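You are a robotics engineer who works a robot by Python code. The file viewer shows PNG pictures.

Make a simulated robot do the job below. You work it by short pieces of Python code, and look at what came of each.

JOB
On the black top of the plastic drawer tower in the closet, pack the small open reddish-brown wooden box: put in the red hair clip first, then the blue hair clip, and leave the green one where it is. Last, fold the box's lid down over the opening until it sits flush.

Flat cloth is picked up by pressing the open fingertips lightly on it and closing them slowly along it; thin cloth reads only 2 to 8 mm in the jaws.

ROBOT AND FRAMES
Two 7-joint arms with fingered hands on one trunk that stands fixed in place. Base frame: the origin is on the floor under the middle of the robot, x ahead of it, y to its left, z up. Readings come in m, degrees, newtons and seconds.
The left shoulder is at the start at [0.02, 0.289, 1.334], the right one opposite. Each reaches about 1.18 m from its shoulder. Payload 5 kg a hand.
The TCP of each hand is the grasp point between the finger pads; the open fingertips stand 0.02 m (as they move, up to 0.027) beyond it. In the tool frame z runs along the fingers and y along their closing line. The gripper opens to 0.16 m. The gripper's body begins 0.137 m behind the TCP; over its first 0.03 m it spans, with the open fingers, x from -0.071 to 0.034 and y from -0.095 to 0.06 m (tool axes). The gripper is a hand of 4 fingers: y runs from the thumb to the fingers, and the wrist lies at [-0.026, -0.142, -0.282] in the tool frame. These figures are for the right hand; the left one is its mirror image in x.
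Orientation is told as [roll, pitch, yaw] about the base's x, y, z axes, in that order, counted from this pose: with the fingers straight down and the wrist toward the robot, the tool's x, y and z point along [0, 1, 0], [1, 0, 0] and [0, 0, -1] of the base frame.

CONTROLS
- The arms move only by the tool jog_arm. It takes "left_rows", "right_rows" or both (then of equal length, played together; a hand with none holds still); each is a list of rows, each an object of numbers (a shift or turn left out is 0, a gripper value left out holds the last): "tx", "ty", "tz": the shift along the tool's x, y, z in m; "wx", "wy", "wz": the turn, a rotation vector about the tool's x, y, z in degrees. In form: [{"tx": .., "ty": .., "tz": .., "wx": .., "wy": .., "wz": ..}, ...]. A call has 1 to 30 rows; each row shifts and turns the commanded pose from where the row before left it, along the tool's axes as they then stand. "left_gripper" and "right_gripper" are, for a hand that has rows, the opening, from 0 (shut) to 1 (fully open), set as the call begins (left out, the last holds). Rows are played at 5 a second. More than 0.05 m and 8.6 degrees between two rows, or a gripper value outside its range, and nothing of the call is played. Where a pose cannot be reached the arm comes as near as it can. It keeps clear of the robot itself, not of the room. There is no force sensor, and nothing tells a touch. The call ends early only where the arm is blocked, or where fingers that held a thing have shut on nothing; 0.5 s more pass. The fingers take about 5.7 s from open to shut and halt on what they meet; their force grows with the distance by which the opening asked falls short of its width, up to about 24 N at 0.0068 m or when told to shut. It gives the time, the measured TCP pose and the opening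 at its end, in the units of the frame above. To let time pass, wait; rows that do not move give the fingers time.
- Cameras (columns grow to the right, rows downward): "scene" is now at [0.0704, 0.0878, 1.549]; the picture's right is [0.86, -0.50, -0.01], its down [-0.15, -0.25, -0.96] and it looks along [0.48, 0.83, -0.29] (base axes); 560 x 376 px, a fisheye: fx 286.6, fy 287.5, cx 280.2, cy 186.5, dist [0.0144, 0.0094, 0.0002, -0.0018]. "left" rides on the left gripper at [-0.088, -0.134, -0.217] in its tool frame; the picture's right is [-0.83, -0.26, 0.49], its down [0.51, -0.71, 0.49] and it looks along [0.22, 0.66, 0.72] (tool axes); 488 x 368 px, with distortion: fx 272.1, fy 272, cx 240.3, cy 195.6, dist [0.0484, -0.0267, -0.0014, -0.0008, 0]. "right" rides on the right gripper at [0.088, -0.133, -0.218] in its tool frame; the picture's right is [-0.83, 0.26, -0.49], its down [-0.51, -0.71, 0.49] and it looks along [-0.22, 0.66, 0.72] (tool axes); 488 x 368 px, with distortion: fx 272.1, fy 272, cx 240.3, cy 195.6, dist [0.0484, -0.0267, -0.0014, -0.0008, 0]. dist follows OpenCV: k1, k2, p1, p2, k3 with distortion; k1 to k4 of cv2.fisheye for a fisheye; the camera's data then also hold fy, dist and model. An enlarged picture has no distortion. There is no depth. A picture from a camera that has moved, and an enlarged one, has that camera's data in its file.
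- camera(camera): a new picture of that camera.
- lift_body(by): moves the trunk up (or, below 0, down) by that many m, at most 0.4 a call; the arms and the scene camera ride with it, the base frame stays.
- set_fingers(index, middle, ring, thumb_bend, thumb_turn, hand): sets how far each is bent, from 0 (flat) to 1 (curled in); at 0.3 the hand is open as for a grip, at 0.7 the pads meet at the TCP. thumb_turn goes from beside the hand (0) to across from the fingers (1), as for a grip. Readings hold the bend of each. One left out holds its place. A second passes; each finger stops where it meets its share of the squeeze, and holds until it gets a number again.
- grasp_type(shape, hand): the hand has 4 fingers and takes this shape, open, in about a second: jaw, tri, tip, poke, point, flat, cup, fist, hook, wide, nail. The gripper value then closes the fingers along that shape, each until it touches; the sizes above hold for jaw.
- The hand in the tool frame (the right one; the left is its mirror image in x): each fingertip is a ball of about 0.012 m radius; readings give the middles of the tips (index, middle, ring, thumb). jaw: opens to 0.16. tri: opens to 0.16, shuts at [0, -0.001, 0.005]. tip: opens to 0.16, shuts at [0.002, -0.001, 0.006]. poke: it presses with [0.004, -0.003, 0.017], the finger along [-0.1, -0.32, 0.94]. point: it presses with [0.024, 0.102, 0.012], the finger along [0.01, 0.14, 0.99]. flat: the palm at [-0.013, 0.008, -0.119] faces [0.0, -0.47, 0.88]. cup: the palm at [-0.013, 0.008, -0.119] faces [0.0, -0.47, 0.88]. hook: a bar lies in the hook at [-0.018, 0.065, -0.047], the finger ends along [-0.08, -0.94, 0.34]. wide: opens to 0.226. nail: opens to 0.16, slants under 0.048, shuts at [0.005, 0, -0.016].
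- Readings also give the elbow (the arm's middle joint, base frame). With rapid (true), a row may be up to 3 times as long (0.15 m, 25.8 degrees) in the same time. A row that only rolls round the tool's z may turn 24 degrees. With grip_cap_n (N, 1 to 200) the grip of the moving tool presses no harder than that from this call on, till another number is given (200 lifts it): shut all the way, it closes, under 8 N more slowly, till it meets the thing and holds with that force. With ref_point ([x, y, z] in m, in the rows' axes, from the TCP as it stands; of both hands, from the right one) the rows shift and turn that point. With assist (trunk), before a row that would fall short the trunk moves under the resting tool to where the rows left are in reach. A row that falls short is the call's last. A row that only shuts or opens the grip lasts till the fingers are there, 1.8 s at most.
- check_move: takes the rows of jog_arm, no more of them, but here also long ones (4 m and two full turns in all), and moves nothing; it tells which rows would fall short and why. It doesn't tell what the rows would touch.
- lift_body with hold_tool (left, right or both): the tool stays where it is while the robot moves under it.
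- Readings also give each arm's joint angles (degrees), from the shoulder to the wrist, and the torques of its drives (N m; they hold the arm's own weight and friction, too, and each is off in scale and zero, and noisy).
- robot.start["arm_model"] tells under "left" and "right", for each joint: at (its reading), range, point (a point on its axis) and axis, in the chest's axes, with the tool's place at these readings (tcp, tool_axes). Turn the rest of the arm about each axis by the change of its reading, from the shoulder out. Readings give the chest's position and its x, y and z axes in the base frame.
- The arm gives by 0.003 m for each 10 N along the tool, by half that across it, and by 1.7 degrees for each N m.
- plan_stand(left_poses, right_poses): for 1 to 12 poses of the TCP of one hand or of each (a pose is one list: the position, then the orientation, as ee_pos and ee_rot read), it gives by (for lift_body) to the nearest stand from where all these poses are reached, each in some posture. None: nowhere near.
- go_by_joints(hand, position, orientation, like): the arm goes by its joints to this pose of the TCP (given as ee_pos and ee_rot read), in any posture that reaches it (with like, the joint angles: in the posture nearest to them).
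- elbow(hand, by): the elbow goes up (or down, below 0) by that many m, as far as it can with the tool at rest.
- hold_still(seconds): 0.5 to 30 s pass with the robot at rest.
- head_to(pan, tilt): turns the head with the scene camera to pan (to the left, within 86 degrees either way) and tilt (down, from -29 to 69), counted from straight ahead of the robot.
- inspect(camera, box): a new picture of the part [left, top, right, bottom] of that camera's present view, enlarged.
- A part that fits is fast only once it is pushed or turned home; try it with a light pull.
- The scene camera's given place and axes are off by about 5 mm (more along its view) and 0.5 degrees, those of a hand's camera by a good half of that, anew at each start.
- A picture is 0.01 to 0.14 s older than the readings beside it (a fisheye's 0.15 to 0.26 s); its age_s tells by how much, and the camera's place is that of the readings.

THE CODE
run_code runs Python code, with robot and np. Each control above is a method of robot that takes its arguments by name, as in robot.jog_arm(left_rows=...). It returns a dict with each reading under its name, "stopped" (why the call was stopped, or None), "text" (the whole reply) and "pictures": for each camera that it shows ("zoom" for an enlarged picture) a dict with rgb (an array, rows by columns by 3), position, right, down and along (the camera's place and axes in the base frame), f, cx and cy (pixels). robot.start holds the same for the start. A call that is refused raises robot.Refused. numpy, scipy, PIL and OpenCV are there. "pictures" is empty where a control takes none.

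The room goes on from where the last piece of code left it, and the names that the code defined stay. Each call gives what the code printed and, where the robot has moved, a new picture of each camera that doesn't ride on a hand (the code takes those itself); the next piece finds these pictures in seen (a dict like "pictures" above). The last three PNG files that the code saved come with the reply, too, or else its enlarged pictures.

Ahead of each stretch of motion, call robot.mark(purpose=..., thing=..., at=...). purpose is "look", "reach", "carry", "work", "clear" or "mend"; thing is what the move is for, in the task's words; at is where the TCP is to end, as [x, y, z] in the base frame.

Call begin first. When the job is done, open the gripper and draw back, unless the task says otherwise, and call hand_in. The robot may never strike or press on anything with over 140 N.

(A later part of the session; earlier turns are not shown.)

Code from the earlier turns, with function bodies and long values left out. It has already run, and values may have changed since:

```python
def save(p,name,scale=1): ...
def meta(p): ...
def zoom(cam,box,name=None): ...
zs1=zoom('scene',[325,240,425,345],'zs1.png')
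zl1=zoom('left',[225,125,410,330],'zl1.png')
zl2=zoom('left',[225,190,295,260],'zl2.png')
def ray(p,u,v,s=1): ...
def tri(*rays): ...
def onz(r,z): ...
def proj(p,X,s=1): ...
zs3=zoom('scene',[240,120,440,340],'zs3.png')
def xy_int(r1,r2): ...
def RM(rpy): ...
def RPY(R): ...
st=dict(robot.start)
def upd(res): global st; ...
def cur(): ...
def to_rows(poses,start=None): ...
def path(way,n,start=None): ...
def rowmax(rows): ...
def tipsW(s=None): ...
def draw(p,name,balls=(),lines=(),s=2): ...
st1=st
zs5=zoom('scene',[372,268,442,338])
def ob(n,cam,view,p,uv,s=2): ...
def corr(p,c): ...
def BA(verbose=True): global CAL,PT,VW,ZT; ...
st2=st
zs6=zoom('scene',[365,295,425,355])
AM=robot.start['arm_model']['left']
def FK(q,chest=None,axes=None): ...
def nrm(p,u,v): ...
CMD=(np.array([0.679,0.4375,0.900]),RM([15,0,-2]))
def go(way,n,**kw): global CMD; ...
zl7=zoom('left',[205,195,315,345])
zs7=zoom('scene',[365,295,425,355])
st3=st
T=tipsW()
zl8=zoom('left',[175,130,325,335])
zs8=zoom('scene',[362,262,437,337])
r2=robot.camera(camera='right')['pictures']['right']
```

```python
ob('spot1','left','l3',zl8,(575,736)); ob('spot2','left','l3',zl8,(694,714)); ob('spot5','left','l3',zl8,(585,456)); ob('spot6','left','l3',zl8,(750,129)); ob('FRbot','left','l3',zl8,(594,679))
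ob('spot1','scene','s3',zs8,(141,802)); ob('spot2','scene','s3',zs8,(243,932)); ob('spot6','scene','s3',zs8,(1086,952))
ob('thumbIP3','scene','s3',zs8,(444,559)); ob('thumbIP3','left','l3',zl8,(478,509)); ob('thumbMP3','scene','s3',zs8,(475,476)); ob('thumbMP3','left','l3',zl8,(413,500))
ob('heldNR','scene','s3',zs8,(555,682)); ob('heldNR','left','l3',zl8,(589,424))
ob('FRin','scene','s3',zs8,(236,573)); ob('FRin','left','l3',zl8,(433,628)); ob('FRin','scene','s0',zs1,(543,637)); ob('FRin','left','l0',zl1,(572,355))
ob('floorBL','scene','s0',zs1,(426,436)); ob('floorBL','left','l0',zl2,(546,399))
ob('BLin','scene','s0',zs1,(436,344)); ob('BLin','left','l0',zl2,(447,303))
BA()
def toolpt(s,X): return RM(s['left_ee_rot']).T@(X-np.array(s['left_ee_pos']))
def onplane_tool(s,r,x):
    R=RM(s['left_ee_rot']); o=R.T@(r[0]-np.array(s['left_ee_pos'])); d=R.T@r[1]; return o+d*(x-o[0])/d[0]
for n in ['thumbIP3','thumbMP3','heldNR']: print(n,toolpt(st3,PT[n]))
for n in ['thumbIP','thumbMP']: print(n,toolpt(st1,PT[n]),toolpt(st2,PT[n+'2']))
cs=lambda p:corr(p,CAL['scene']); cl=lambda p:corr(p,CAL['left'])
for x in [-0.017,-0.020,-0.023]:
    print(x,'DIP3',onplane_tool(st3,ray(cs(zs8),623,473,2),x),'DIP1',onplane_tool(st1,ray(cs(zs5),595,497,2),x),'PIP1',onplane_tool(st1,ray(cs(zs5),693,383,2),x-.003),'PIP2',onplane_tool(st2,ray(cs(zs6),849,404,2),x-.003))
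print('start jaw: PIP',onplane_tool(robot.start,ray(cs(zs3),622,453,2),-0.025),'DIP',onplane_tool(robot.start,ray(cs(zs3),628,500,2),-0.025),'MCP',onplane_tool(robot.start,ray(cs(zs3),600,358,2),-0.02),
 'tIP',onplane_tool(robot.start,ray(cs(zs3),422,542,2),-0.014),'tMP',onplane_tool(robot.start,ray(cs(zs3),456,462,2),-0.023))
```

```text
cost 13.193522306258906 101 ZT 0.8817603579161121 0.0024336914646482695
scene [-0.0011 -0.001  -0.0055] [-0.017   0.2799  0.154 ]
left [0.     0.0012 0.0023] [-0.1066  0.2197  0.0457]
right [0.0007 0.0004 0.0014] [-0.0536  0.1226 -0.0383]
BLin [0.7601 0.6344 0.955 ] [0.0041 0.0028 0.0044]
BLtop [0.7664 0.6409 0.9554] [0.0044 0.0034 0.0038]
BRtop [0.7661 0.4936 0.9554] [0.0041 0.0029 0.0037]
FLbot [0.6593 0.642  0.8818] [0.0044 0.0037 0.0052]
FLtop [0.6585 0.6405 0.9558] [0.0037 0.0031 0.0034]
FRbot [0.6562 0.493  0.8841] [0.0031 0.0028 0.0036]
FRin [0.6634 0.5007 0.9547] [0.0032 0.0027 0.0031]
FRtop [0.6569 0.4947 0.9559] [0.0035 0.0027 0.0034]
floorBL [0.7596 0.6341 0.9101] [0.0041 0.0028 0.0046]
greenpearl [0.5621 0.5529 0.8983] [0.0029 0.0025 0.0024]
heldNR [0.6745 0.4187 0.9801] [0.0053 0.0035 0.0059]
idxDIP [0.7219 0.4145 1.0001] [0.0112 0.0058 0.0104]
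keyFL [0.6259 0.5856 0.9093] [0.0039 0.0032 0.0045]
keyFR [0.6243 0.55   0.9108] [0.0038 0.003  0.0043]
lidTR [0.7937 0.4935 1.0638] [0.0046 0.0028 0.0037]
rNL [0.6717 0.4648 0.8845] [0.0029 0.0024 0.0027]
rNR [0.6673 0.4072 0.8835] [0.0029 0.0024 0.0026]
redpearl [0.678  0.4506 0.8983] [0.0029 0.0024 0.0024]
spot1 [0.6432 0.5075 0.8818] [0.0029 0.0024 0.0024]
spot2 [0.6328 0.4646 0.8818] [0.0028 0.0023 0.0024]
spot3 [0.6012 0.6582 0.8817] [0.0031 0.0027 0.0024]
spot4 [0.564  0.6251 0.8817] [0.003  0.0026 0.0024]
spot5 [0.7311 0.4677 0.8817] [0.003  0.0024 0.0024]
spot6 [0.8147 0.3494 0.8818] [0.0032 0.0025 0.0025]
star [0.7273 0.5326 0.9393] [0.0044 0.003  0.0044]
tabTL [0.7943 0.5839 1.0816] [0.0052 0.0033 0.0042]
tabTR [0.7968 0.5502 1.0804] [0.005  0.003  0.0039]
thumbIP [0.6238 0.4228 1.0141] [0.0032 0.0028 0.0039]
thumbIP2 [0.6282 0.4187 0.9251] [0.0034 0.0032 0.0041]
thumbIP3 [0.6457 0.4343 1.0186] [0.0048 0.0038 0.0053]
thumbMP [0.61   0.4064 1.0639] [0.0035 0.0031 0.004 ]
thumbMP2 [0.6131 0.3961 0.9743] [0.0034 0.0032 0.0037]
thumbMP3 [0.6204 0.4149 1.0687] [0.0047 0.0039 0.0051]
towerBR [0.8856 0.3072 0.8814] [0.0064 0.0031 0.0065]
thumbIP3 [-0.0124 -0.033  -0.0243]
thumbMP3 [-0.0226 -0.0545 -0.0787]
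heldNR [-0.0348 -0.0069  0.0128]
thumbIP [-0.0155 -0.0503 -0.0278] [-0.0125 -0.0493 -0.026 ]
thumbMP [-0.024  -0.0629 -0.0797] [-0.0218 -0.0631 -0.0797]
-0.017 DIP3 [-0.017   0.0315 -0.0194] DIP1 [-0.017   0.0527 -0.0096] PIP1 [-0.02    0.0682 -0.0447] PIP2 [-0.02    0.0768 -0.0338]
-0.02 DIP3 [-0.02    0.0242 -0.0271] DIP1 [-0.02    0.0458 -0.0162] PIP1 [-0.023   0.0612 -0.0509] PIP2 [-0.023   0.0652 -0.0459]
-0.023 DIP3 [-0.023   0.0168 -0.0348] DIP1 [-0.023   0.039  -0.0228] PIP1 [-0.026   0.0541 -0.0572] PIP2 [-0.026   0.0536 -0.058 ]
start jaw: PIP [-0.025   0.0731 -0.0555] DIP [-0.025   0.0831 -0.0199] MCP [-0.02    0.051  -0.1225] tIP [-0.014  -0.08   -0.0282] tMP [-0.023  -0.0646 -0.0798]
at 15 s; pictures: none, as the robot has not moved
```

```python
def hand_spheres(w):
    # spheres (x,y,z,r) in the tool frame, tip shape, at opening w
    I=lambda a:np.array([np.interp(w,[0.017,0.0435,0.16],[p[k] for p in a]) for k in range(3)])
    tt=I([(0,-.019,.004),(-.001,-.0345,.004),(0,-.093,.003)]); ip=I([(.001,-.033,-.024),(.001,-.0495,-.025),(0,-.082,-.028)]); mp=I([(0,-.055,-.078),(0,-.063,-.079),(0,-.065,-.08)])
    it=I([(-.003,.0195,.006),(-.005,.032,.006),(0,.091,.005)]); dip=I([(-.004,.034,-.016),(-.005,.046,-.016),(-.005,.083,-.02)]); pip=I([(-.008,.052,-.05),(-.008,.061,-.051),(-.009,.073,-.055)])
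    mcp=np.array([-.015,.051,-.122]); S=[];N=[]
    def cap(n,a,b,r1,r2,hw=0,k=7):
        for t in np.linspace(0,1,k):
            for s in ([-hw,hw] if hw else [0]):
                S.append(np.r_[np.array(a)*(1-t)+np.array(b)*t+[s,0,0],r1*(1-t)+r2*t]);N.append(n)
    cap('thumb3',tt,ip,.012,.012); cap('thumb2',ip,mp,.012,.014,.005); cap('thumb1',mp,(-.003,-.035,-.14),.018,.026,.006)
    cap('idx3',it,dip,.012,.011); cap('idx2',dip,pip,.011,.012,.005); cap('idx1',pip,mcp,.012,.018,.005)
    for x in (.018,.048):
        cap('mr1',(x,.049,-.122),(x,.043,-.06),.018,.013,.003); cap('mr2',(x,.043,-.06),(x,.008,-.058),.013,.012,.004); cap('mr3',(x,.008,-.058),(x,-.008,-.08),.012,.012)
    for x in (-.014,.02,.052): cap('palm',(x,.04,-.13),(x*.8+.006,-.07,-.215),.025,.03)
    cap('wrist',(.026,-.09,-.24),(.026,-.142,-.282),.055,.055); cap('cam',(-.088,-.134,-.225),(-.02,-.11,-.24),.022,.012)
    return np.array(S),N
def sdbox(X,c,h,R=np.eye(3)):
    q=np.abs((X-c)@R)-h; return np.linalg.norm(np.maximum(q,0),axis=1)+np.minimum(q.max(1),0)
def bx(x0,x1,y0,y1,z0,z1): return (np.array([x0+x1,y0+y1,z0+z1])/2,np.array([x1-x0,y1-y0,z1-z0])/2,np.eye(3))
ZTOP=0.8835; RIM=0.957; HINGE=np.array([0.7665,0.5675,0.9605])
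def lidR(a): # columns: along the lid (hinge->front), y, outer normal
    a=np.radians(a); return np.array([[-np.cos(a),0,np.sin(a)],[0,1,0],[np.sin(a),0,np.cos(a)]]).T
def world(a=104):
    L=lidR(a)
    return {'table':bx(.497,.888,.308,.695,0.5,ZTOP),'wall':bx(.898,1,-1,2,0,2.4),'front':bx(.657,.664,.494,.641,ZTOP,RIM),'back':bx(.7595,.7665,.494,.641,ZTOP,RIM),
     'right':bx(.657,.7665,.494,.501,ZTOP,RIM),'left':bx(.657,.7665,.634,.641,ZTOP,RIM),'floor':bx(.66,.76,.5,.635,ZTOP,.912),'star':bx(.724,.731,.517,.548,.91,.955),'key':bx(.624,.657,.55,.586,.908,.916),
     'lid':(HINGE+L[:,0]*.0548,np.array([.0548,.0735,.0035]),L),'tab':(HINGE+L[:,0]*.118,np.array([.009,.017,.003]),L)}
def clear(p,R,w,Wd=None,top=4,skip=()):
    Wd=Wd or world(); S,N=hand_spheres(w); X=np.array(p)+S[:,:3]@R.T; out=[]
    for k,b in Wd.items():
        if k in skip: continue
        d=sdbox(X,*b)-S[:,3]; i=d.argmin(); out.append((round(float(d[i]),4),k,N[i]))
    return sorted(out)[:top]
Wd=world()
for roll in (-10,0,15):
  for pitch in (-5,-10,-15):
    for yaw in (0,15):
        best=None
        for z in np.arange(0.93,0.97,0.001):
            c=[(clear([x,0.592,z],RM([roll,pitch,yaw]),0.026,Wd)[0][0],x) for x in np.arange(0.70,0.725,0.001)]
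            if max(c)[0]>=0.002: best=(round(z,3),round(max(c)[1],3)); break
        print(roll,pitch,yaw,best,clear([best[1],0.592,best[0]],RM([roll,pitch,yaw]),0.026,Wd) if best else None)
```

```text
-10 -5 0 (np.float64(0.954), np.float64(0.71)) [(0.002, 'front', 'thumb3'), (0.002, 'lid', 'idx2'), (0.0081, 'back', 'idx3'), (0.0221, 'tab', 'idx1')]
-10 -5 15 (np.float64(0.953), np.float64(0.711)) [(0.002, 'lid', 'idx2'), (0.0025, 'front', 'thumb3'), (0.0071, 'back', 'idx3'), (0.0218, 'left', 'idx2')]
-10 -10 0 (np.float64(0.952), np.float64(0.715)) [(0.0021, 'front', 'thumb2'), (0.0025, 'lid', 'idx2'), (0.0047, 'back', 'idx3'), (0.02, 'floor', 'thumb3')]
-10 -10 15 (np.float64(0.952), np.float64(0.716)) [(0.002, 'front', 'thumb2'), (0.0027, 'lid', 'idx2'), (0.0039, 'back', 'idx3'), (0.02, 'floor', 'thumb3')]
-10 -15 0 (np.float64(0.953), np.float64(0.719)) [(0.0023, 'front', 'thumb2'), (0.0028, 'back', 'idx3'), (0.0041, 'lid', 'idx2'), (0.019, 'floor', 'thumb3')]
-10 -15 15 (np.float64(0.954), np.float64(0.72)) [(0.002, 'back', 'idx3'), (0.0028, 'front', 'thumb2'), (0.0036, 'lid', 'idx2'), (0.02, 'floor', 'thumb3')]
0 -5 0 (np.float64(0.954), np.float64(0.71)) [(0.0021, 'front', 'thumb3'), (0.0021, 'lid', 'idx2'), (0.0078, 'back', 'idx3'), (0.0211, 'tab', 'idx1')]
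0 -5 15 (np.float64(0.956), np.float64(0.708)) [(0.0023, 'front', 'thumb3'), (0.0029, 'lid', 'idx2'), (0.0105, 'back', 'idx3'), (0.0198, 'tab', 'idx1')]
0 -10 0 (np.float64(0.952), np.float64(0.715)) [(0.0024, 'front', 'thumb3'), (0.0026, 'lid', 'idx2'), (0.0043, 'back', 'idx3'), (0.0198, 'floor', 'thumb3')]
0 -10 15 (np.float64(0.953), np.float64(0.713)) [(0.0023, 'front', 'thumb3'), (0.003, 'lid', 'idx2'), (0.0065, 'back', 'idx3'), (0.0208, 'floor', 'thumb3')]
0 -15 0 (np.float64(0.952), np.float64(0.719)) [(0.0021, 'back', 'idx3'), (0.0022, 'front', 'thumb3'), (0.004, 'lid', 'idx3'), (0.0179, 'floor', 'thumb3')]
0 -15 15 (np.float64(0.952), np.float64(0.719)) [(0.002, 'back', 'idx3'), (0.0022, 'front', 'thumb2'), (0.0027, 'lid', 'idx2'), (0.0179, 'floor', 'thumb3')]
15 -5 0 (np.float64(0.957), np.float64(0.709)) [(0.0021, 'lid', 'idx2'), (0.0027, 'front', 'thumb3'), (0.0093, 'back', 'idx3'), (0.0216, 'tab', 'idx1')]
15 -5 15 (np.float64(0.96), np.float64(0.705)) [(0.002, 'lid', 'idx2'), (0.0022, 'front', 'thumb3'), (0.0138, 'back', 'idx2'), (0.0147, 'tab', 'idx1')]
15 -10 0 (np.float64(0.954), np.float64(0.714)) [(0.002, 'lid', 'idx2'), (0.0026, 'front', 'thumb3'), (0.0054, 'back', 'idx3'), (0.0219, 'floor', 'thumb3')]
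15 -10 15 (np.float64(0.957), np.float64(0.709)) [(0.0021, 'front', 'thumb3'), (0.0027, 'lid', 'idx2'), (0.0108, 'back', 'idx3'), (0.0198, 'tab', 'idx1')]
15 -15 0 (np.float64(0.954), np.float64(0.719)) [(0.0022, 'back', 'idx3'), (0.0027, 'front', 'thumb2'), (0.0028, 'lid', 'idx2'), (0.0199, 'floor', 'thumb3')]
15 -15 15 (np.float64(0.955), np.float64(0.714)) [(0.0024, 'front', 'thumb3'), (0.0028, 'lid', 'idx2'), (0.0071, 'back', 'idx3'), (0.0209, 'floor', 'thumb3')]
at 15 s; pictures: none, as the robot has not moved
```

```python
zz=ZT
bp=onz(ray(cl(zl2),392,428,2),zz+0.0165); print('blue pearl',bp)
fl=onz(ray(cl(zl2),265,352,2),zz+0.0115); fr=onz(ray(cl(zl2),295,314,2),zz+0.0115); print(fl,fr,np.linalg.norm(fl-fr))
nl=onz(ray(cl(zl2),443,517,2),zz+0.001); print(nl)
far=(fl+fr)/2; d=(far-bp)[:2]; print(np.linalg.norm(d),np.degrees(np.arctan2(d[1],d[0])))
BC=np.r_[bp[:2]+d/np.linalg.norm(d)*0.015,ZTOP]; print('centre',BC)
print('edge',onz(ray(cl(zl2),219,153,2),zz),onz(ray(cl(zl2),414,740,2),zz))
sh=np.array([0.02,0.289,1.334]); WR=np.array([0.026,-0.142,-0.282])
Pm=np.array(AM['point']); print('arm',np.linalg.norm(Pm[3]-Pm[1])+np.linalg.norm(Pm[5]-Pm[3]))
for yaw in (-67,-55,-45,-35,-25):
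    out=[]
    for roll in range(-20,41,5):
        for pitch in range(-15,11,5):
            R=RM([roll,pitch,yaw]); p=BC+[0,0,0.014]-R@np.array([-.002,0,.005])
            reach=np.linalg.norm((p+R@WR-sh)[:2])
            if reach>0.855: continue
            w=0.042/np.cos(np.radians(yaw+67))-0.024+0.012
            c=clear(p,R,w,Wd,skip=('table',)); out.append((c[0],roll,pitch,round(reach,3)))
    print(yaw,sorted(out,reverse=True)[:3])
for roll in (0,-10,-20,-30):
    R=RM([roll,-2,23]); p=BC+[0,0,0.014]-R@np.array([-.002,0,.005]); print('lengthwise',roll,clear(p,R,0.072,Wd),np.linalg.norm(p+R@WR-sh))
```

```text
blue pearl [0.7805 0.6719 0.8983]
[0.8189 0.6954 0.8933] [0.8239 0.6857 0.8933] 0.010891938059103209
[0.7648 0.6727 0.8828]
0.04487993578559662 24.539582600586762
centre [0.7942 0.6781 0.8835]
edge [0.8868 0.6943 0.8818] [0.7219 0.6955 0.8818]
arm 0.8628703062434661
-67 [((-0.0123, 'lid', 'mr1'), 35, -15, np.float64(0.768)), ((-0.0148, 'lid', 'idx1'), 25, -15, np.float64(0.813)), ((-0.0158, 'back', 'idx1'), 40, -15, np.float64(0.746))]
-55 [((-0.0162, 'lid', 'idx1'), 25, -15, np.float64(0.766)), ((-0.0165, 'lid', 'idx1'), 10, -15, np.float64(0.84)), ((-0.0169, 'lid', 'mr1'), 35, -15, np.float64(0.72))]
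-45 [((-0.0044, 'lid', 'idx1'), 0, -15, np.float64(0.853)), ((-0.0061, 'lid', 'palm'), 0, -10, np.float64(0.855)), ((-0.0133, 'lid', 'idx1'), 5, -15, np.float64(0.828))]
-35 [((0.0094, 'lid', 'palm'), -5, -5, np.float64(0.852)), ((0.0086, 'lid', 'idx1'), -5, -15, np.float64(0.84)), ((0.0077, 'lid', 'palm'), -5, -10, np.float64(0.845))]
-25 [((0.0329, 'wall', 'mr1'), -15, -15, np.float64(0.848)), ((0.0224, 'lid', 'idx1'), -10, -15, np.float64(0.825)), ((0.0222, 'lid', 'palm'), -10, -10, np.float64(0.834))]
lengthwise 0 [(-0.0027, 'left', 'thumb2'), (-0.0017, 'lid', 'palm'), (0.0015, 'table', 'thumb3'), (0.01, 'back', 'thumb2')] 0.7341384283260814
lengthwise -10 [(0.0013, 'table', 'thumb3'), (0.0052, 'left', 'thumb2'), (0.0102, 'back', 'thumb3'), (0.0134, 'floor', 'thumb3')] 0.7436848586109579
lengthwise -20 [(0.001, 'table', 'thumb3'), (0.0075, 'left', 'thumb3'), (0.0104, 'back', 'thumb3'), (0.0135, 'floor', 'thumb3')] 0.758146557471881
lengthwise -30 [(0.0008, 'table', 'thumb3'), (0.0076, 'left', 'thumb3'), (0.0105, 'back', 'thumb3'), (0.0136, 'floor', 'thumb3')] 0.7768245690855156
at 15 s; pictures: none, as the robot has not moved
```

```python
from scipy.optimize import minimize
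def clipframe(ang): a=np.radians(ang); return np.array([[np.cos(a),np.sin(a),0],[-np.sin(a),np.cos(a),0],[0,0,1]]).T
Rg=RM([15.3,-3.9,-2.3]); redT=(np.array([-.003,0,.005])+Rg.T@np.array([0,0,-.0065]),Rg.T@clipframe(86))
Rb=RM([-20,-2,24.5]); blueT=(np.array([-.002,0,.005])+Rb.T@np.array([0,0,-.0065]),Rb.T@clipframe(24.5))
CS=np.array([[u,v,0] for u in np.linspace(-.023,.023,7) for v in (-.002,.002)])
def mk(w,T):
    S,N=hand_spheres(w); C=T[0]+CS@T[1].T
    return np.r_[S,np.c_[C,np.full(len(C),.007)]],len(S)
def cons(x,S,n,m=0.002):
    X=x[:3]+S[:,:3]@RM(x[3:]*500).T; o=[]
    for k,b in Wd.items():
        if k in('table','key'): continue
        o.append(sdbox(X,*b)-S[:,3]-(m if k!='floor' else 0))
    return np.concatenate(o)
def best(w,T,yaw,fix=None,rollb=(-35,35),pitchb=(-30,30)):
    S,n=mk(w,T); res=[]
    for pitch0 in (-12,8):
        x0=np.array([0.705,0.575,0.98,0,pitch0/500,yaw/500])
        com=lambda x:x[:3]+RM(x[3:]*500)@T[0]
        cc=[dict(type='ineq',fun=lambda x:cons(x,S,n))]
        if fix: cc.append(dict(type='ineq',fun=lambda x:fix(x[:3]+S[n:,:3]@RM(x[3:]*500).T)))
        s=minimize(lambda x:com(x)[2],x0,method='SLSQP',constraints=cc,bounds=[(.66,.76),(.5,.64),(.91,1.05),tuple(np.array(rollb)/500),tuple(np.array(pitchb)/500),((yaw-1)/500,(yaw+1)/500)],options=dict(maxiter=60))
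        if cons(s.x,S,n).min()>-3e-4: res.append((round(com(s.x)[2]-.919,4),list(np.round(np.r_[s.x[:3],s.x[3:]*500],3).tolist()),com(s.x).round(3).tolist()))
    return min(res) if res else None
for yaw in (-90,-60,-45,-30,30,45,60,75,90): print('red',yaw,best(0.026,redT,yaw),'| back',best(0.026,redT,yaw,lambda C:C[:,0]-.007-.699))
for yaw in (45,60,75,90,105): print('blue',yaw,best(0.066,blueT,yaw),'| front',best(0.066,blueT,yaw,lambda C:.695-C[:,0]-.007))
```

```text
red -90 (np.float64(0.0), [0.699, 0.567, 0.931, 15.3, -3.9, -91.0], [0.697, 0.567, 0.919]) | back None
red -60 (np.float64(0.012), [0.697, 0.592, 0.943, 8.16, 2.575, -61.0], [0.694, 0.591, 0.931]) | back (np.float64(0.017), [0.729, 0.587, 0.948, 21.471, -12.497, -59.0], [0.73, 0.585, 0.936])
red -45 (np.float64(0.0125), [0.714, 0.596, 0.944, 17.403, -4.585, -44.0], [0.713, 0.595, 0.931]) | back (np.float64(0.0071), [0.728, 0.591, 0.938, 22.959, -13.221, -46.0], [0.73, 0.589, 0.926])
red -30 (np.float64(0.012), [0.719, 0.592, 0.943, 22.582, -4.919, -31.0], [0.719, 0.592, 0.931]) | back (np.float64(0.0122), [0.719, 0.598, 0.943, 21.497, -5.956, -31.0], [0.72, 0.597, 0.931])
red 30 (np.float64(0.017), [0.708, 0.581, 0.946, -8.789, 0.273, 31.0], [0.711, 0.575, 0.936]) | back (np.float64(0.0151), [0.719, 0.607, 0.945, -5.845, -11.684, 31.0], [0.723, 0.603, 0.934])
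red 45 (np.float64(0.0035), [0.713, 0.576, 0.934, 6.919, -12.654, 46.0], [0.717, 0.575, 0.922]) | back (np.float64(0.0055), [0.717, 0.575, 0.936, 1.774, -14.94, 46.0], [0.722, 0.574, 0.924])
red 60 (np.float64(0.0), [0.697, 0.578, 0.931, 15.3, -3.9, 61.0], [0.699, 0.578, 0.919]) | back (np.float64(0.0041), [0.721, 0.573, 0.934, 5.35, -15.711, 61.0], [0.726, 0.574, 0.923])
red 75 (np.float64(0.0), [0.694, 0.582, 0.931, 15.3, -3.9, 75.661], [0.696, 0.582, 0.919]) | back (np.float64(0.0073), [0.72, 0.595, 0.937, -3.578, -21.705, 74.0], [0.727, 0.597, 0.926])
red 90 (np.float64(0.0), [0.696, 0.566, 0.931, 15.3, -3.9, 89.024], [0.698, 0.567, 0.919]) | back (np.float64(0.0124), [0.716, 0.597, 0.939, -20.808, -29.083, 89.0], [0.725, 0.601, 0.931])
blue 45 (np.float64(0.024), [0.702, 0.563, 0.952, -22.487, 22.572, 46.0], [0.702, 0.557, 0.943]) | front (np.float64(0.0415), [0.678, 0.575, 0.97, -0.294, 30.0, 46.0], [0.674, 0.571, 0.96])
blue 60 (np.float64(0.0007), [0.711, 0.566, 0.931, -2.323, -2.045, 61.0], [0.712, 0.566, 0.92]) | front (np.float64(0.0358), [0.682, 0.555, 0.964, 7.142, 30.0, 61.0], [0.678, 0.551, 0.955])
blue 75 (np.float64(0.0051), [0.709, 0.571, 0.935, -7.86, -5.358, 74.0], [0.711, 0.571, 0.924]) | front (np.float64(0.0214), [0.686, 0.555, 0.95, 16.124, 23.847, 76.0], [0.682, 0.551, 0.94])
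blue 90 (np.float64(0.0115), [0.68, 0.568, 0.942, -0.141, 0.348, 89.0], [0.68, 0.568, 0.93]) | front (np.float64(0.0115), [0.68, 0.568, 0.942, -0.347, 0.348, 89.0], [0.68, 0.568, 0.93])
blue 105 (np.float64(0.0092), [0.696, 0.565, 0.939, -9.893, 4.455, 106.0], [0.698, 0.564, 0.928]) | front (np.float64(0.0222), [0.684, 0.58, 0.951, 10.348, -23.973, 104.0], [0.681, 0.583, 0.941])
at 15 s; pictures: none, as the robot has not moved
```

```python
S,n=mk(0.026,redT); rng=np.random.default_rng(0)
for yb in [(-60,-38),(42,65)]:
    res=[]
    for k in range(10):
        x0=np.array([rng.uniform(.712,.728),rng.uniform(.57,.595),0.96,(22 if yb[0]<0 else 0)/500,-12/500,rng.uniform(*yb)/500])
        com=lambda x:x[:3]+RM(x[3:]*500)@redT[0]
        cc=[dict(type='ineq',fun=lambda x:100*cons(x,S,n,0.004)),dict(type='ineq',fun=lambda x:100*((x[:3]+S[n:,:3]@RM(x[3:]*500).T)[:,0]-.007-.699))]
        s=minimize(lambda x:10*com(x)[2],x0,method='SLSQP',constraints=cc,bounds=[(.70,.74),(.55,.61),(.925,1.0),(-.07,.07),(-.06,.02),(yb[0]/500,yb[1]/500)],options=dict(maxiter=100))
        if cons(s.x,S,n,.004).min()>-3e-4: res.append((round(com(s.x)[2]-.919,4),np.round(np.r_[s.x[:3],s.x[3:]*500],4).tolist()))
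    for d,x in sorted(res)[:2]: print(d,x,clear(x[:3],RM(x[3:]),0.026,Wd,6))
```

```text
0.0118 [0.7248, 0.5929, 0.9429, 23.8477, -10.4921, -42.4222] [(0.004, 'back', 'idx2'), (0.004, 'front', 'thumb2'), (0.004, 'left', 'thumb2'), (0.004, 'lid', 'mr2'), (0.004, 'star', 'idx2'), (0.0107, 'floor', 'thumb3')]
0.0118 [0.7248, 0.5929, 0.9429, 23.8478, -10.4921, -42.4222] [(0.004, 'back', 'idx2'), (0.004, 'front', 'thumb2'), (0.004, 'left', 'thumb2'), (0.004, 'lid', 'mr2'), (0.004, 'star', 'idx2'), (0.0107, 'floor', 'thumb3')]
0.0046 [0.7217, 0.5811, 0.9348, 4.0608, -16.6518, 64.5788] [(0.0, 'floor', 'thumb3'), (0.004, 'back', 'idx2'), (0.004, 'star', 'thumb2'), (0.0064, 'lid', 'idx2'), (0.0122, 'right', 'thumb2'), (0.0136, 'left', 'idx2')]
0.0046 [0.7217, 0.5812, 0.9348, 4.0608, -16.6518, 64.5788] [(0.0, 'floor', 'thumb3'), (0.004, 'back', 'idx2'), (0.004, 'star', 'thumb2'), (0.0064, 'lid', 'idx2'), (0.0123, 'right', 'thumb2'), (0.0135, 'left', 'idx2')]
at 15 s; pictures: none, as the robot has not moved
```

```python
def chk(way,n,w,start=None,Wd_=None,skip=(),cm=True):
    s=start or CMD; ps=path(way,n,s); ws=np.linspace(*w,n) if isinstance(w,tuple) else [w]*n
    cl_=[clear(p,R,wi,Wd_ or Wd,skip=skip)[0] for (p,R),wi in zip(ps,ws)]
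    i=int(np.argmin([c[0] for c in cl_])); print('min clearance',cl_[i],'at row',i+1,'rowmax',rowmax(to_rows(ps,s)))
    txt=''
    if cm and start is None: txt=robot.check_move(left_rows=to_rows(ps,s))['text']; print(txt)
    return cl_[i][0],txt
way=[[0.692,0.52,1.008,8,-10,32],[0.718,0.584,0.98,4,-16,64]]
c,txt=chk(way,18,0.018)
if c>0.006 and 'fall short' not in txt.split('\n')[0].replace('none would fall short',''):
    go(way,18); st4=st
    zl9=zoom('left',[175,130,375,360],'zl9.png'); zs9=zoom('scene',[335,255,415,335],'zs9.png')
```

```text
min clearance (0.0172, 'star', 'thumb3') at row 18 rowmax (np.float64(0.010582355118619975), np.float64(5.008996128701173))
every row is in reach
left fingertips at the last pose, as now bent (base frame): [[0.729, 0.601, 0.981], [0.697, 0.561, 1.062], [0.667, 0.567, 1.074], [0.71, 0.568, 0.972]]
rowmax (np.float64(0.010582355118619975), np.float64(5.008996128701173))
t 20.2 stopped None pos [0.7169, 0.5821, 0.9837] rot [4.0, -16.2, 63.6] w 0.015
 tips [[-0.0025, 0.0186, 0.0066], [0.0146, -0.0039, -0.0919], [0.0449, -0.0055, -0.1034], [0.0015, -0.0177, 0.003]] bend [0.66, 1.0, 1.0, 0.67, 1.0]
 q [124.7, -5.3, -18.2, 100.6, 88.7, 29.2, -34.7] elbow [0.4054, 0.2594, 1.5584] chest [0.0129, 0.0016, 1.3324] right [0.7531, 0.0409, 1.2645]
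 err [-0.0011 -0.0019  0.0037] [ 0.  -0.2 -0.4] tq [62.36, -2.69, -11.29, -19.2, -0.97, 4.57, 1.12]
at 20 s; pictures: scene, zl9.png, zs9.png
```

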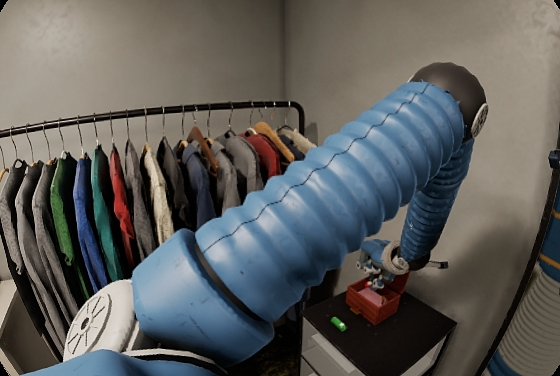

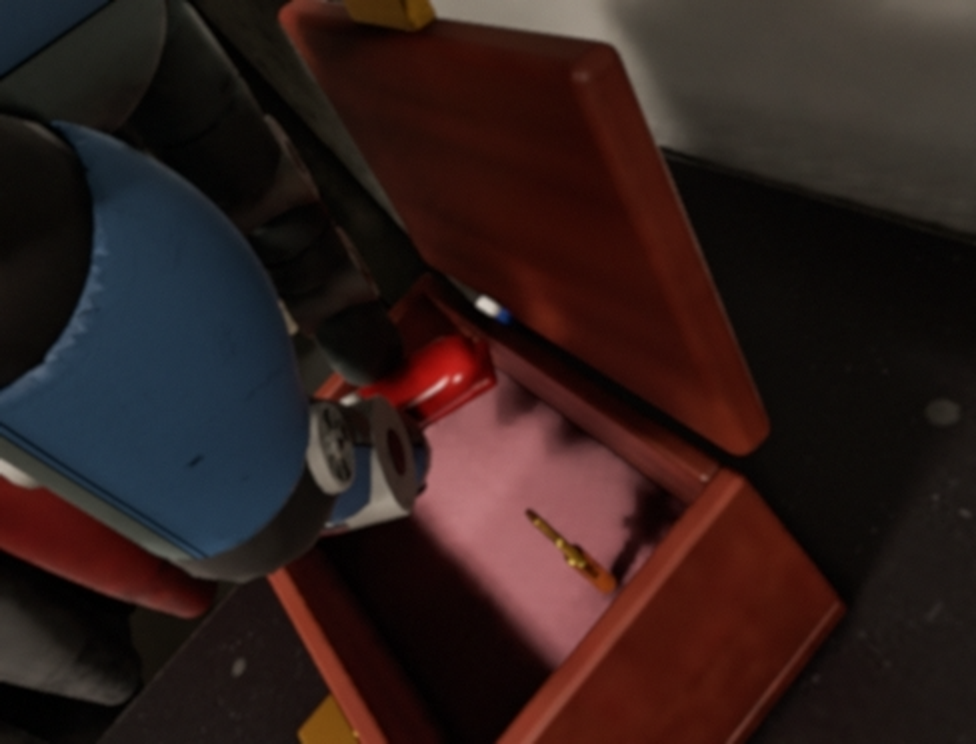

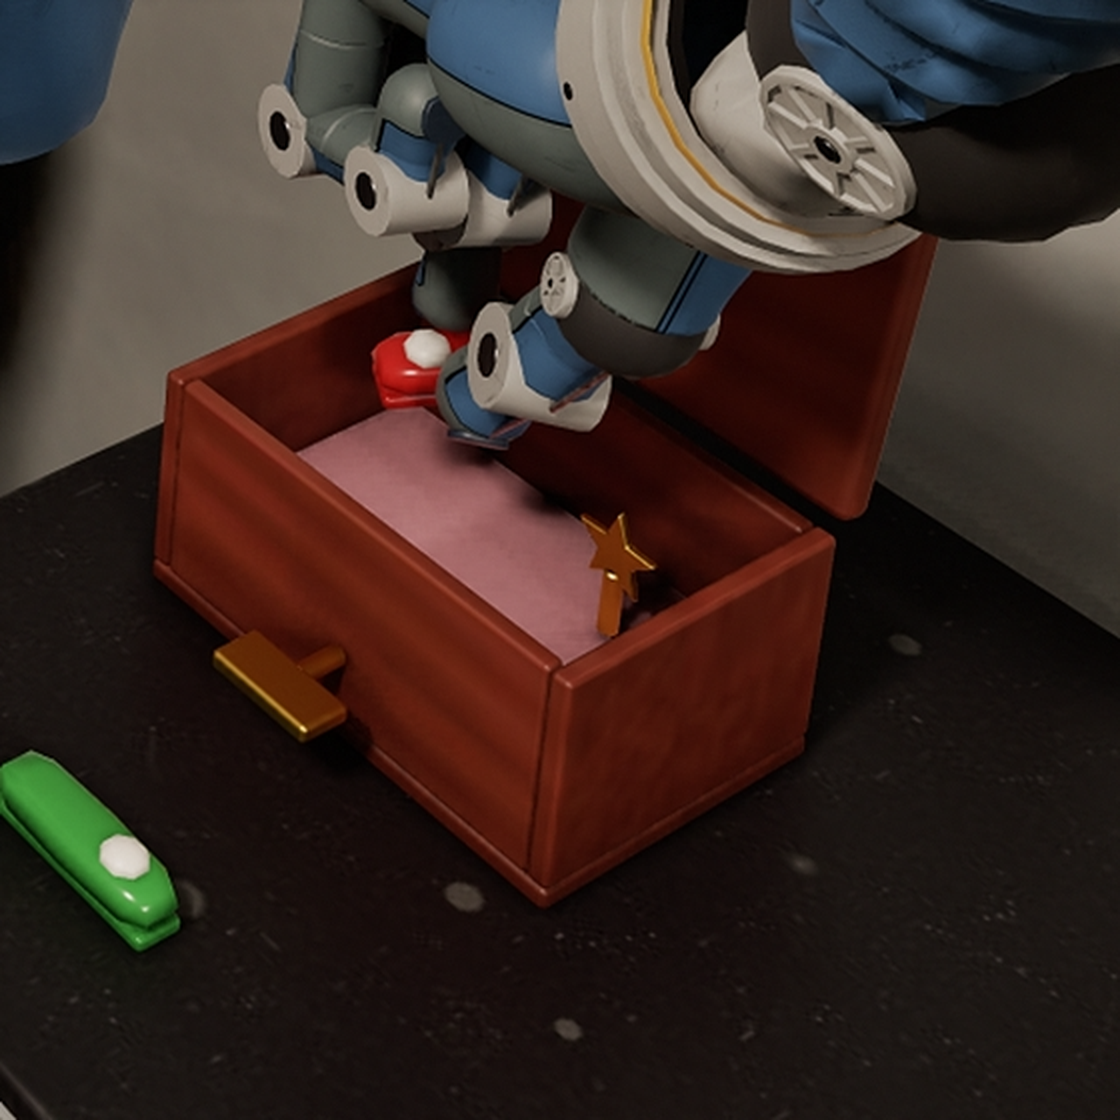

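```python
ob('spot7','left','l4',zl9,(942,411)); ob('spot7','scene','s4',zs9,(904,644)); ob('spot7','scene','s0',zs1,(799,622)); ob('spot3','left','l4',zl9,(238,666))
ob('BRtop','left','l4',zl9,(741,474)); ob('BRtop','scene','s4',zs9,(833,538)); ob('BRbot','left','l4',zl9,(846,608)); ob('BRbot','scene','s4',zs9,(803,752))
ob('starfoot','left','l4',zl9,(609,587)); ob('starfoot','scene','s4',zs9,(608,630)); ob('starL','left','l4',zl9,(529,511)); ob('starL','scene','s4',zs9,(583,516))
ob('spot1','scene','s4',zs9,(464,896)); ob('spot2','scene','s4',zs9,(568,1028)); ob('greenpearl','scene','s4',zs9,(125,857))
ob('lidTR','left','l4',zl9,(606,48))
BA(False)
for n in ['BRtop','BRbot','BLtop','FLtop','FRtop','starfoot','starL','lidTR','floorBL']: print(n,PT[n])
for s in [robot.start,st1,st2,st3,st4]:
    p,R,_,_=FK(s['left_joint angles'],s['chest position'],s['chest axes']); print(p-np.array(s['left_ee_pos']))
print(VW['l4'])
def boxlines(b):
    c,h,R=b; V=lambda *s:c+R@(h*np.array(s))
    return [[V(-1,-1,k),V(1,-1,k),V(1,1,k),V(-1,1,k),V(-1,-1,k)] for k in(-1,1)]+[[V(i,j,-1),V(i,j,1)] for i in(-1,1) for j in(-1,1)]
p,R=cur(); L=sum([boxlines(Wd[k]) for k in('front','back','left','right','lid','star','tab')],[])+boxlines((p+R@redT[0],np.array([.03,.009,.007]),R@redT[1]))
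S_,N_=hand_spheres(0.017); B=[(p+R@s[:3],s[3]) for s,n_ in zip(S_,N_) if n_ in('thumb3','idx3','thumb2','idx2','mr2')][::3]
draw(cl(zl9),'a.png',B,L); draw(cs(zs9),'b.png',B,L)
```

```text
cost 14.421129676674331 117 ZT 0.8827416969671634 0.0022687988306710487
scene [-0.0018 -0.0013 -0.0071] [-0.0455  0.1996  0.1631]
left [0.0004 0.0022 0.0002] [-0.1814  0.2671 -0.0105]
right [0.0006 0.0006 0.0012] [-0.0765  0.1066 -0.0532]
BRtop [0.7627 0.4932 0.9563]
BRbot [0.7621 0.492  0.8838]
BLtop [0.7631 0.6403 0.9563]
FLtop [0.6555 0.6398 0.9565]
FRtop [0.6541 0.4941 0.9566]
starfoot [0.7229 0.5306 0.914 ]
starL [0.7234 0.5438 0.944 ]
lidTR [0.7915 0.4933 1.0641]
floorBL [0.7564 0.6335 0.9109]
[-0.0089 -0.0036  0.007 ]
[-0.0073 -0.0042  0.0078]
[-0.0064 -0.0019  0.0075]
[-0.0086 -0.0008  0.0082]
[-0.0061 -0.0025  0.0067]
[ 0.0001  0.      0.     -0.0001  0.0003 -0.0001]
at 20 s; pictures: a.png, b.png
```

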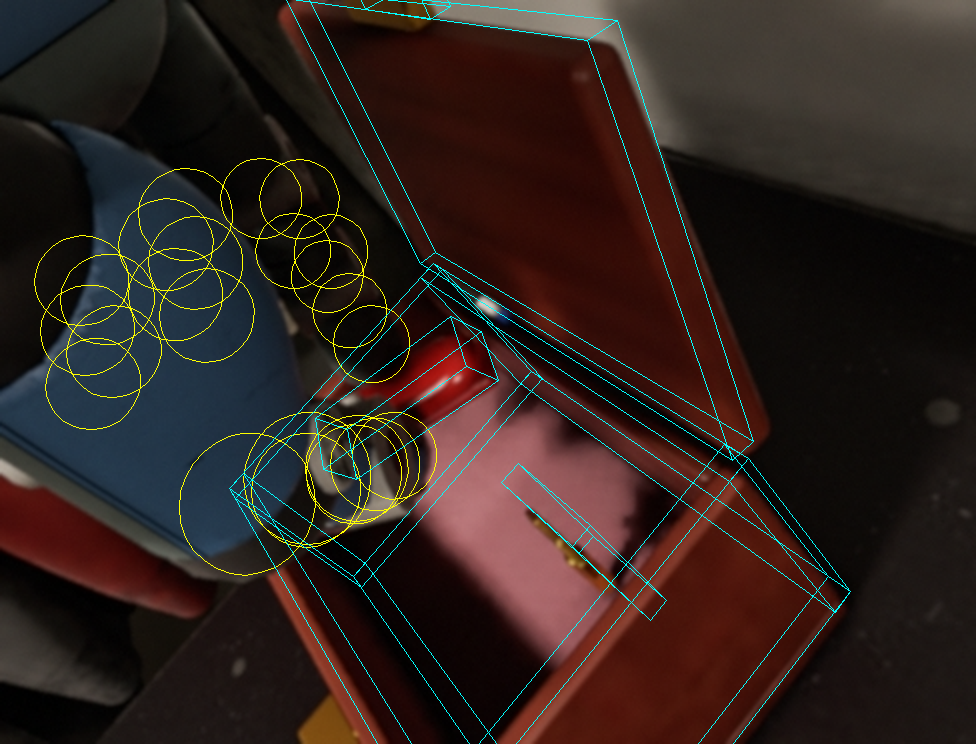

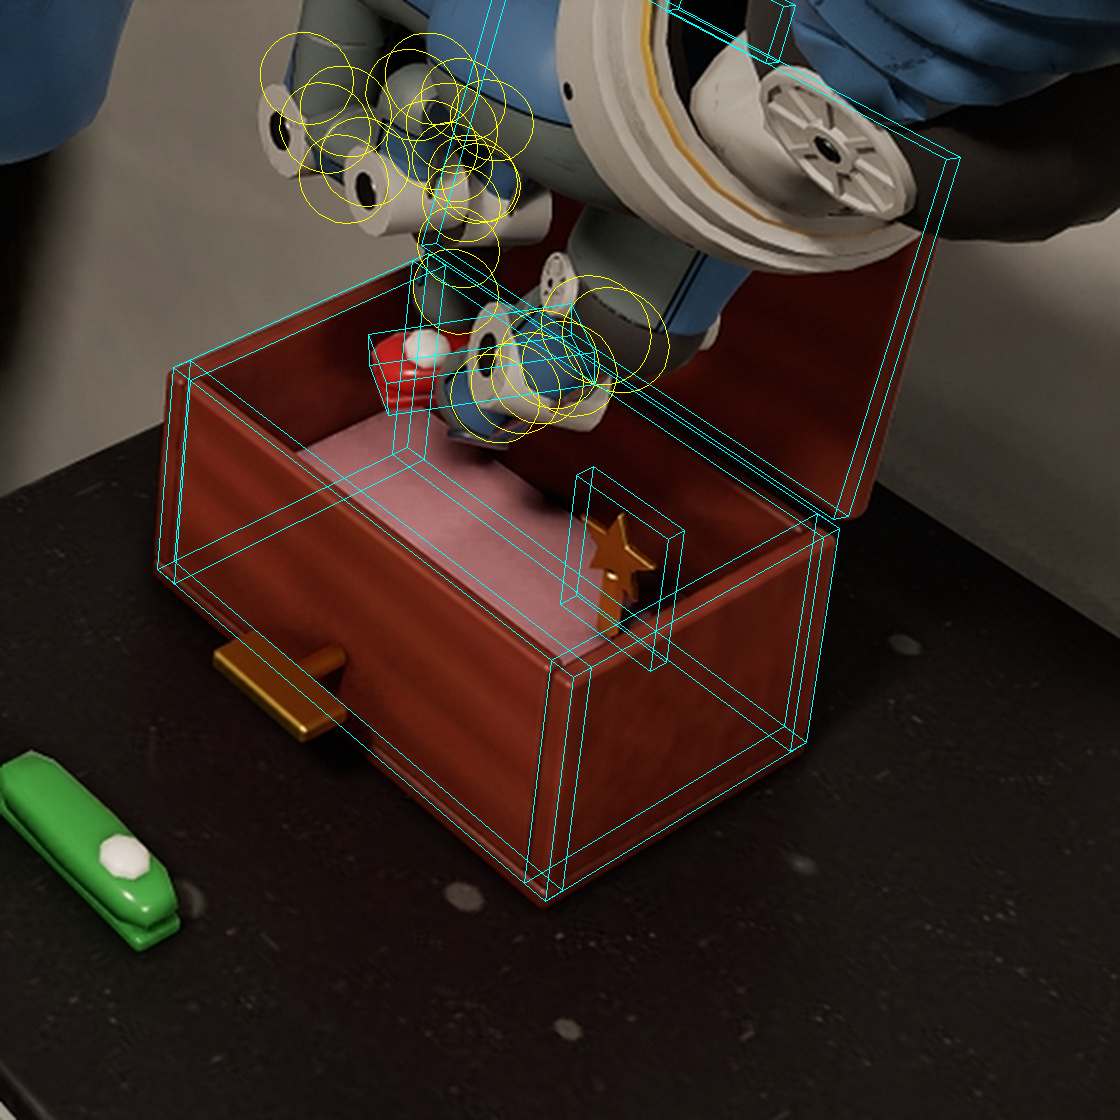

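```python
ZTOP=0.883; RIM=0.9565; HINGE=np.array([0.7665,0.5665,0.9605])
def world(a=102,dx=0,dy=0):
    L=lidR(a)
    D={'front':bx(.654,.661,.493,.640,ZTOP,RIM),'back':bx(.7565,.7635,.493,.640,ZTOP,RIM),
     'right':bx(.654,.7635,.493,.500,ZTOP,RIM),'left':bx(.654,.7635,.633,.640,ZTOP,RIM),'floor':bx(.66,.76,.5,.635,ZTOP,.912),'star':bx(.721,.726,.516,.545,.91,.953),'key':bx(.621,.654,.549,.585,.908,.916),
     'lid':(HINGE+L[:,0]*.054,np.array([.0548,.0735,.0035]),L),'tab':(HINGE+L[:,0]*.117,np.array([.009,.017,.003]),L)}
    D={k:(c+[dx,dy,0],h,R) for k,(c,h,R) in D.items()}
    D.update({'table':bx(.497,.886,.308,.694,0.5,ZTOP),'wall':bx(.896,1,-1,2,0,2.4)}); return D
Wd=world()
print(clear([0.7185,0.583,0.936],RM([4,-16,64]),0.026,Wd,6))
go([[0.7195,0.585,0.934,4,-16,64.4]],8); st5=st
zl10=zoom('left',[175,130,375,360],'zl10.png'); zs10=zoom('scene',[335,255,415,335],'zs10.png')
```

```text
[(0.0015, 'floor', 'thumb3'), (0.0042, 'back', 'idx2'), (0.0046, 'star', 'thumb2'), (0.008, 'lid', 'idx2'), (0.0109, 'left', 'idx2'), (0.0164, 'right', 'thumb2')]
rowmax (np.float64(0.007912319341588871), np.float64(0.06875000000000882))
t 22.4 stopped None pos [0.7198, 0.5834, 0.9362] rot [3.8, -16.2, 64.1] w 0.0121
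 tips [[-0.0034, 0.0189, 0.0073], [0.0149, -0.0042, -0.0909], [0.0447, -0.0073, -0.1027], [-0.0004, -0.0164, 0.0038]] bend [0.66, 1.0, 1.0, 0.68, 1.0]
 q [119.4, -4.8, -17.9, 97.7, 86.8, 30.0, -30.6] elbow [0.4247, 0.2626, 1.5248] chest [0.0128, 0.0015, 1.3324] right [0.753, 0.0407, 1.2645]
 err [ 0.0003 -0.0016  0.0022] [-0.2 -0.2 -0.3] tq [62.91, -1.94, -10.42, -16.59, -0.91, 4.62, 0.87]
at 22 s; pictures: scene, zl10.png, zs10.png
```

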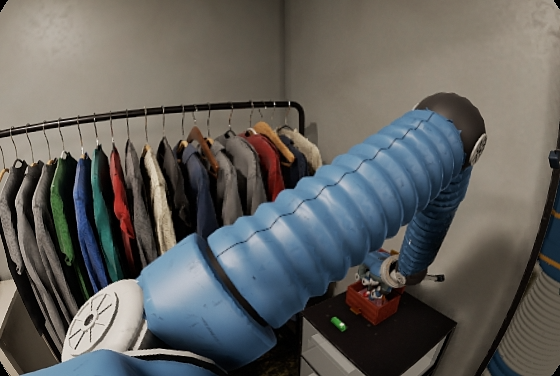

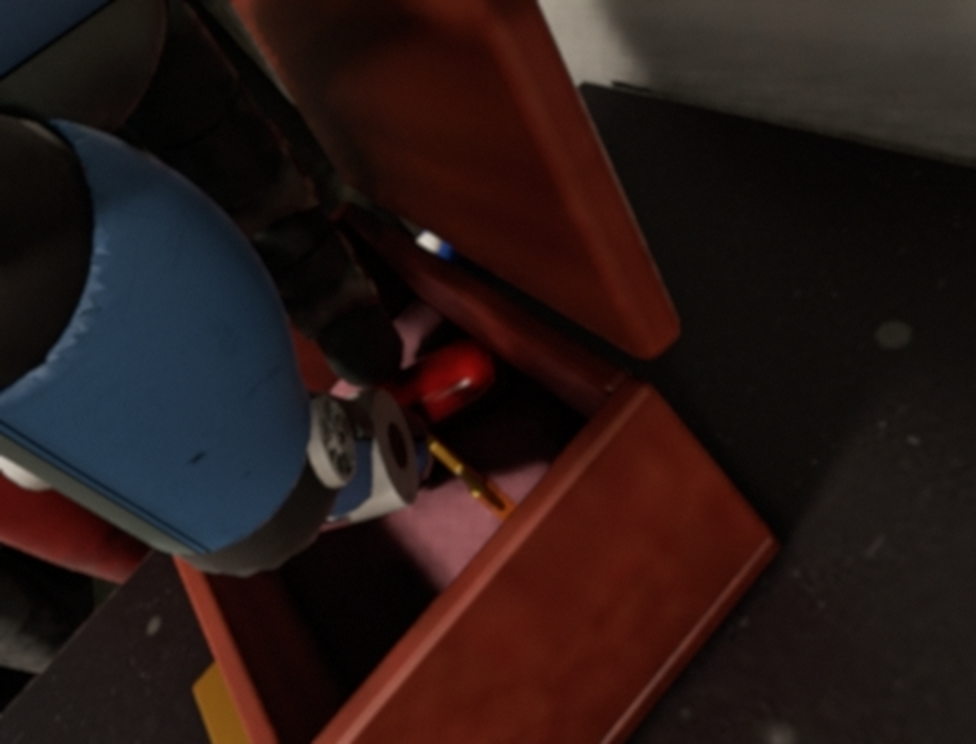

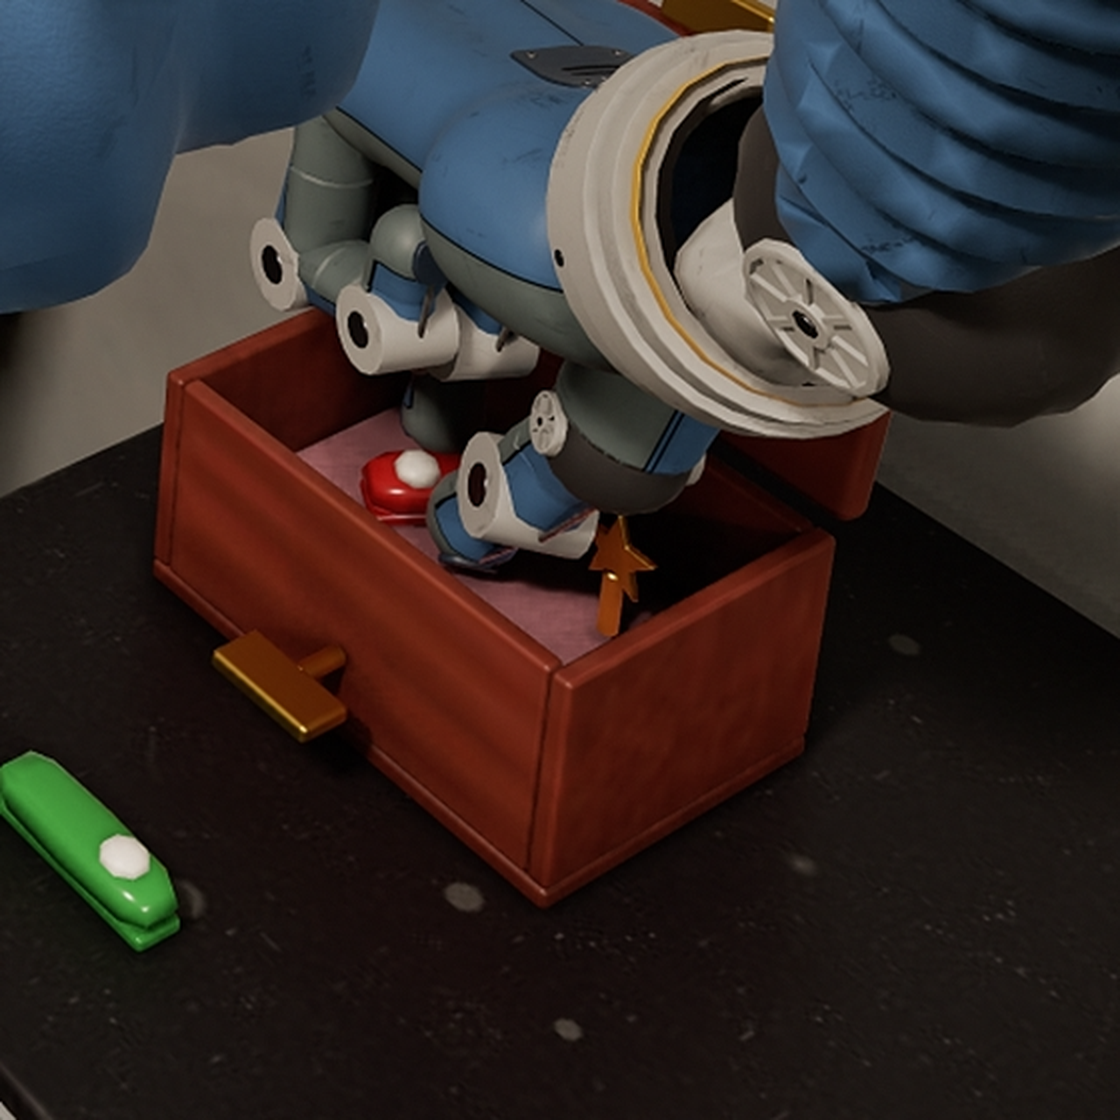

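```python
robot.mark(purpose='clear',thing='red hair clip',at=[0.712,0.584,1.0])
upd(robot.jog_arm(left_rows=[{}],left_gripper=0.155))
zl11=zoom('left',[215,200,335,310],'zl11.png'); zs11=zoom('scene',[352,278,397,318],'zs11.png')
```

```text
t 23.9 stopped None pos [0.7209, 0.586, 0.938] rot [3.8, -16.2, 64.2] w 0.0287
 tips [[-0.0021, 0.0256, 0.0053], [0.0149, -0.0064, -0.0788], [0.0454, -0.0105, -0.088], [0.0001, -0.0261, 0.0039]] bend [0.63, 0.95, 0.95, 0.63, 1.0]
 q [119.5, -4.6, -17.9, 97.5, 87.0, 30.0, -31.0] elbow [0.4232, 0.2629, 1.5215] chest [0.0125, 0.0015, 1.3324] right [0.7531, 0.0409, 1.2645]
at 24 s; pictures: scene, zl11.png, zs11.png
```

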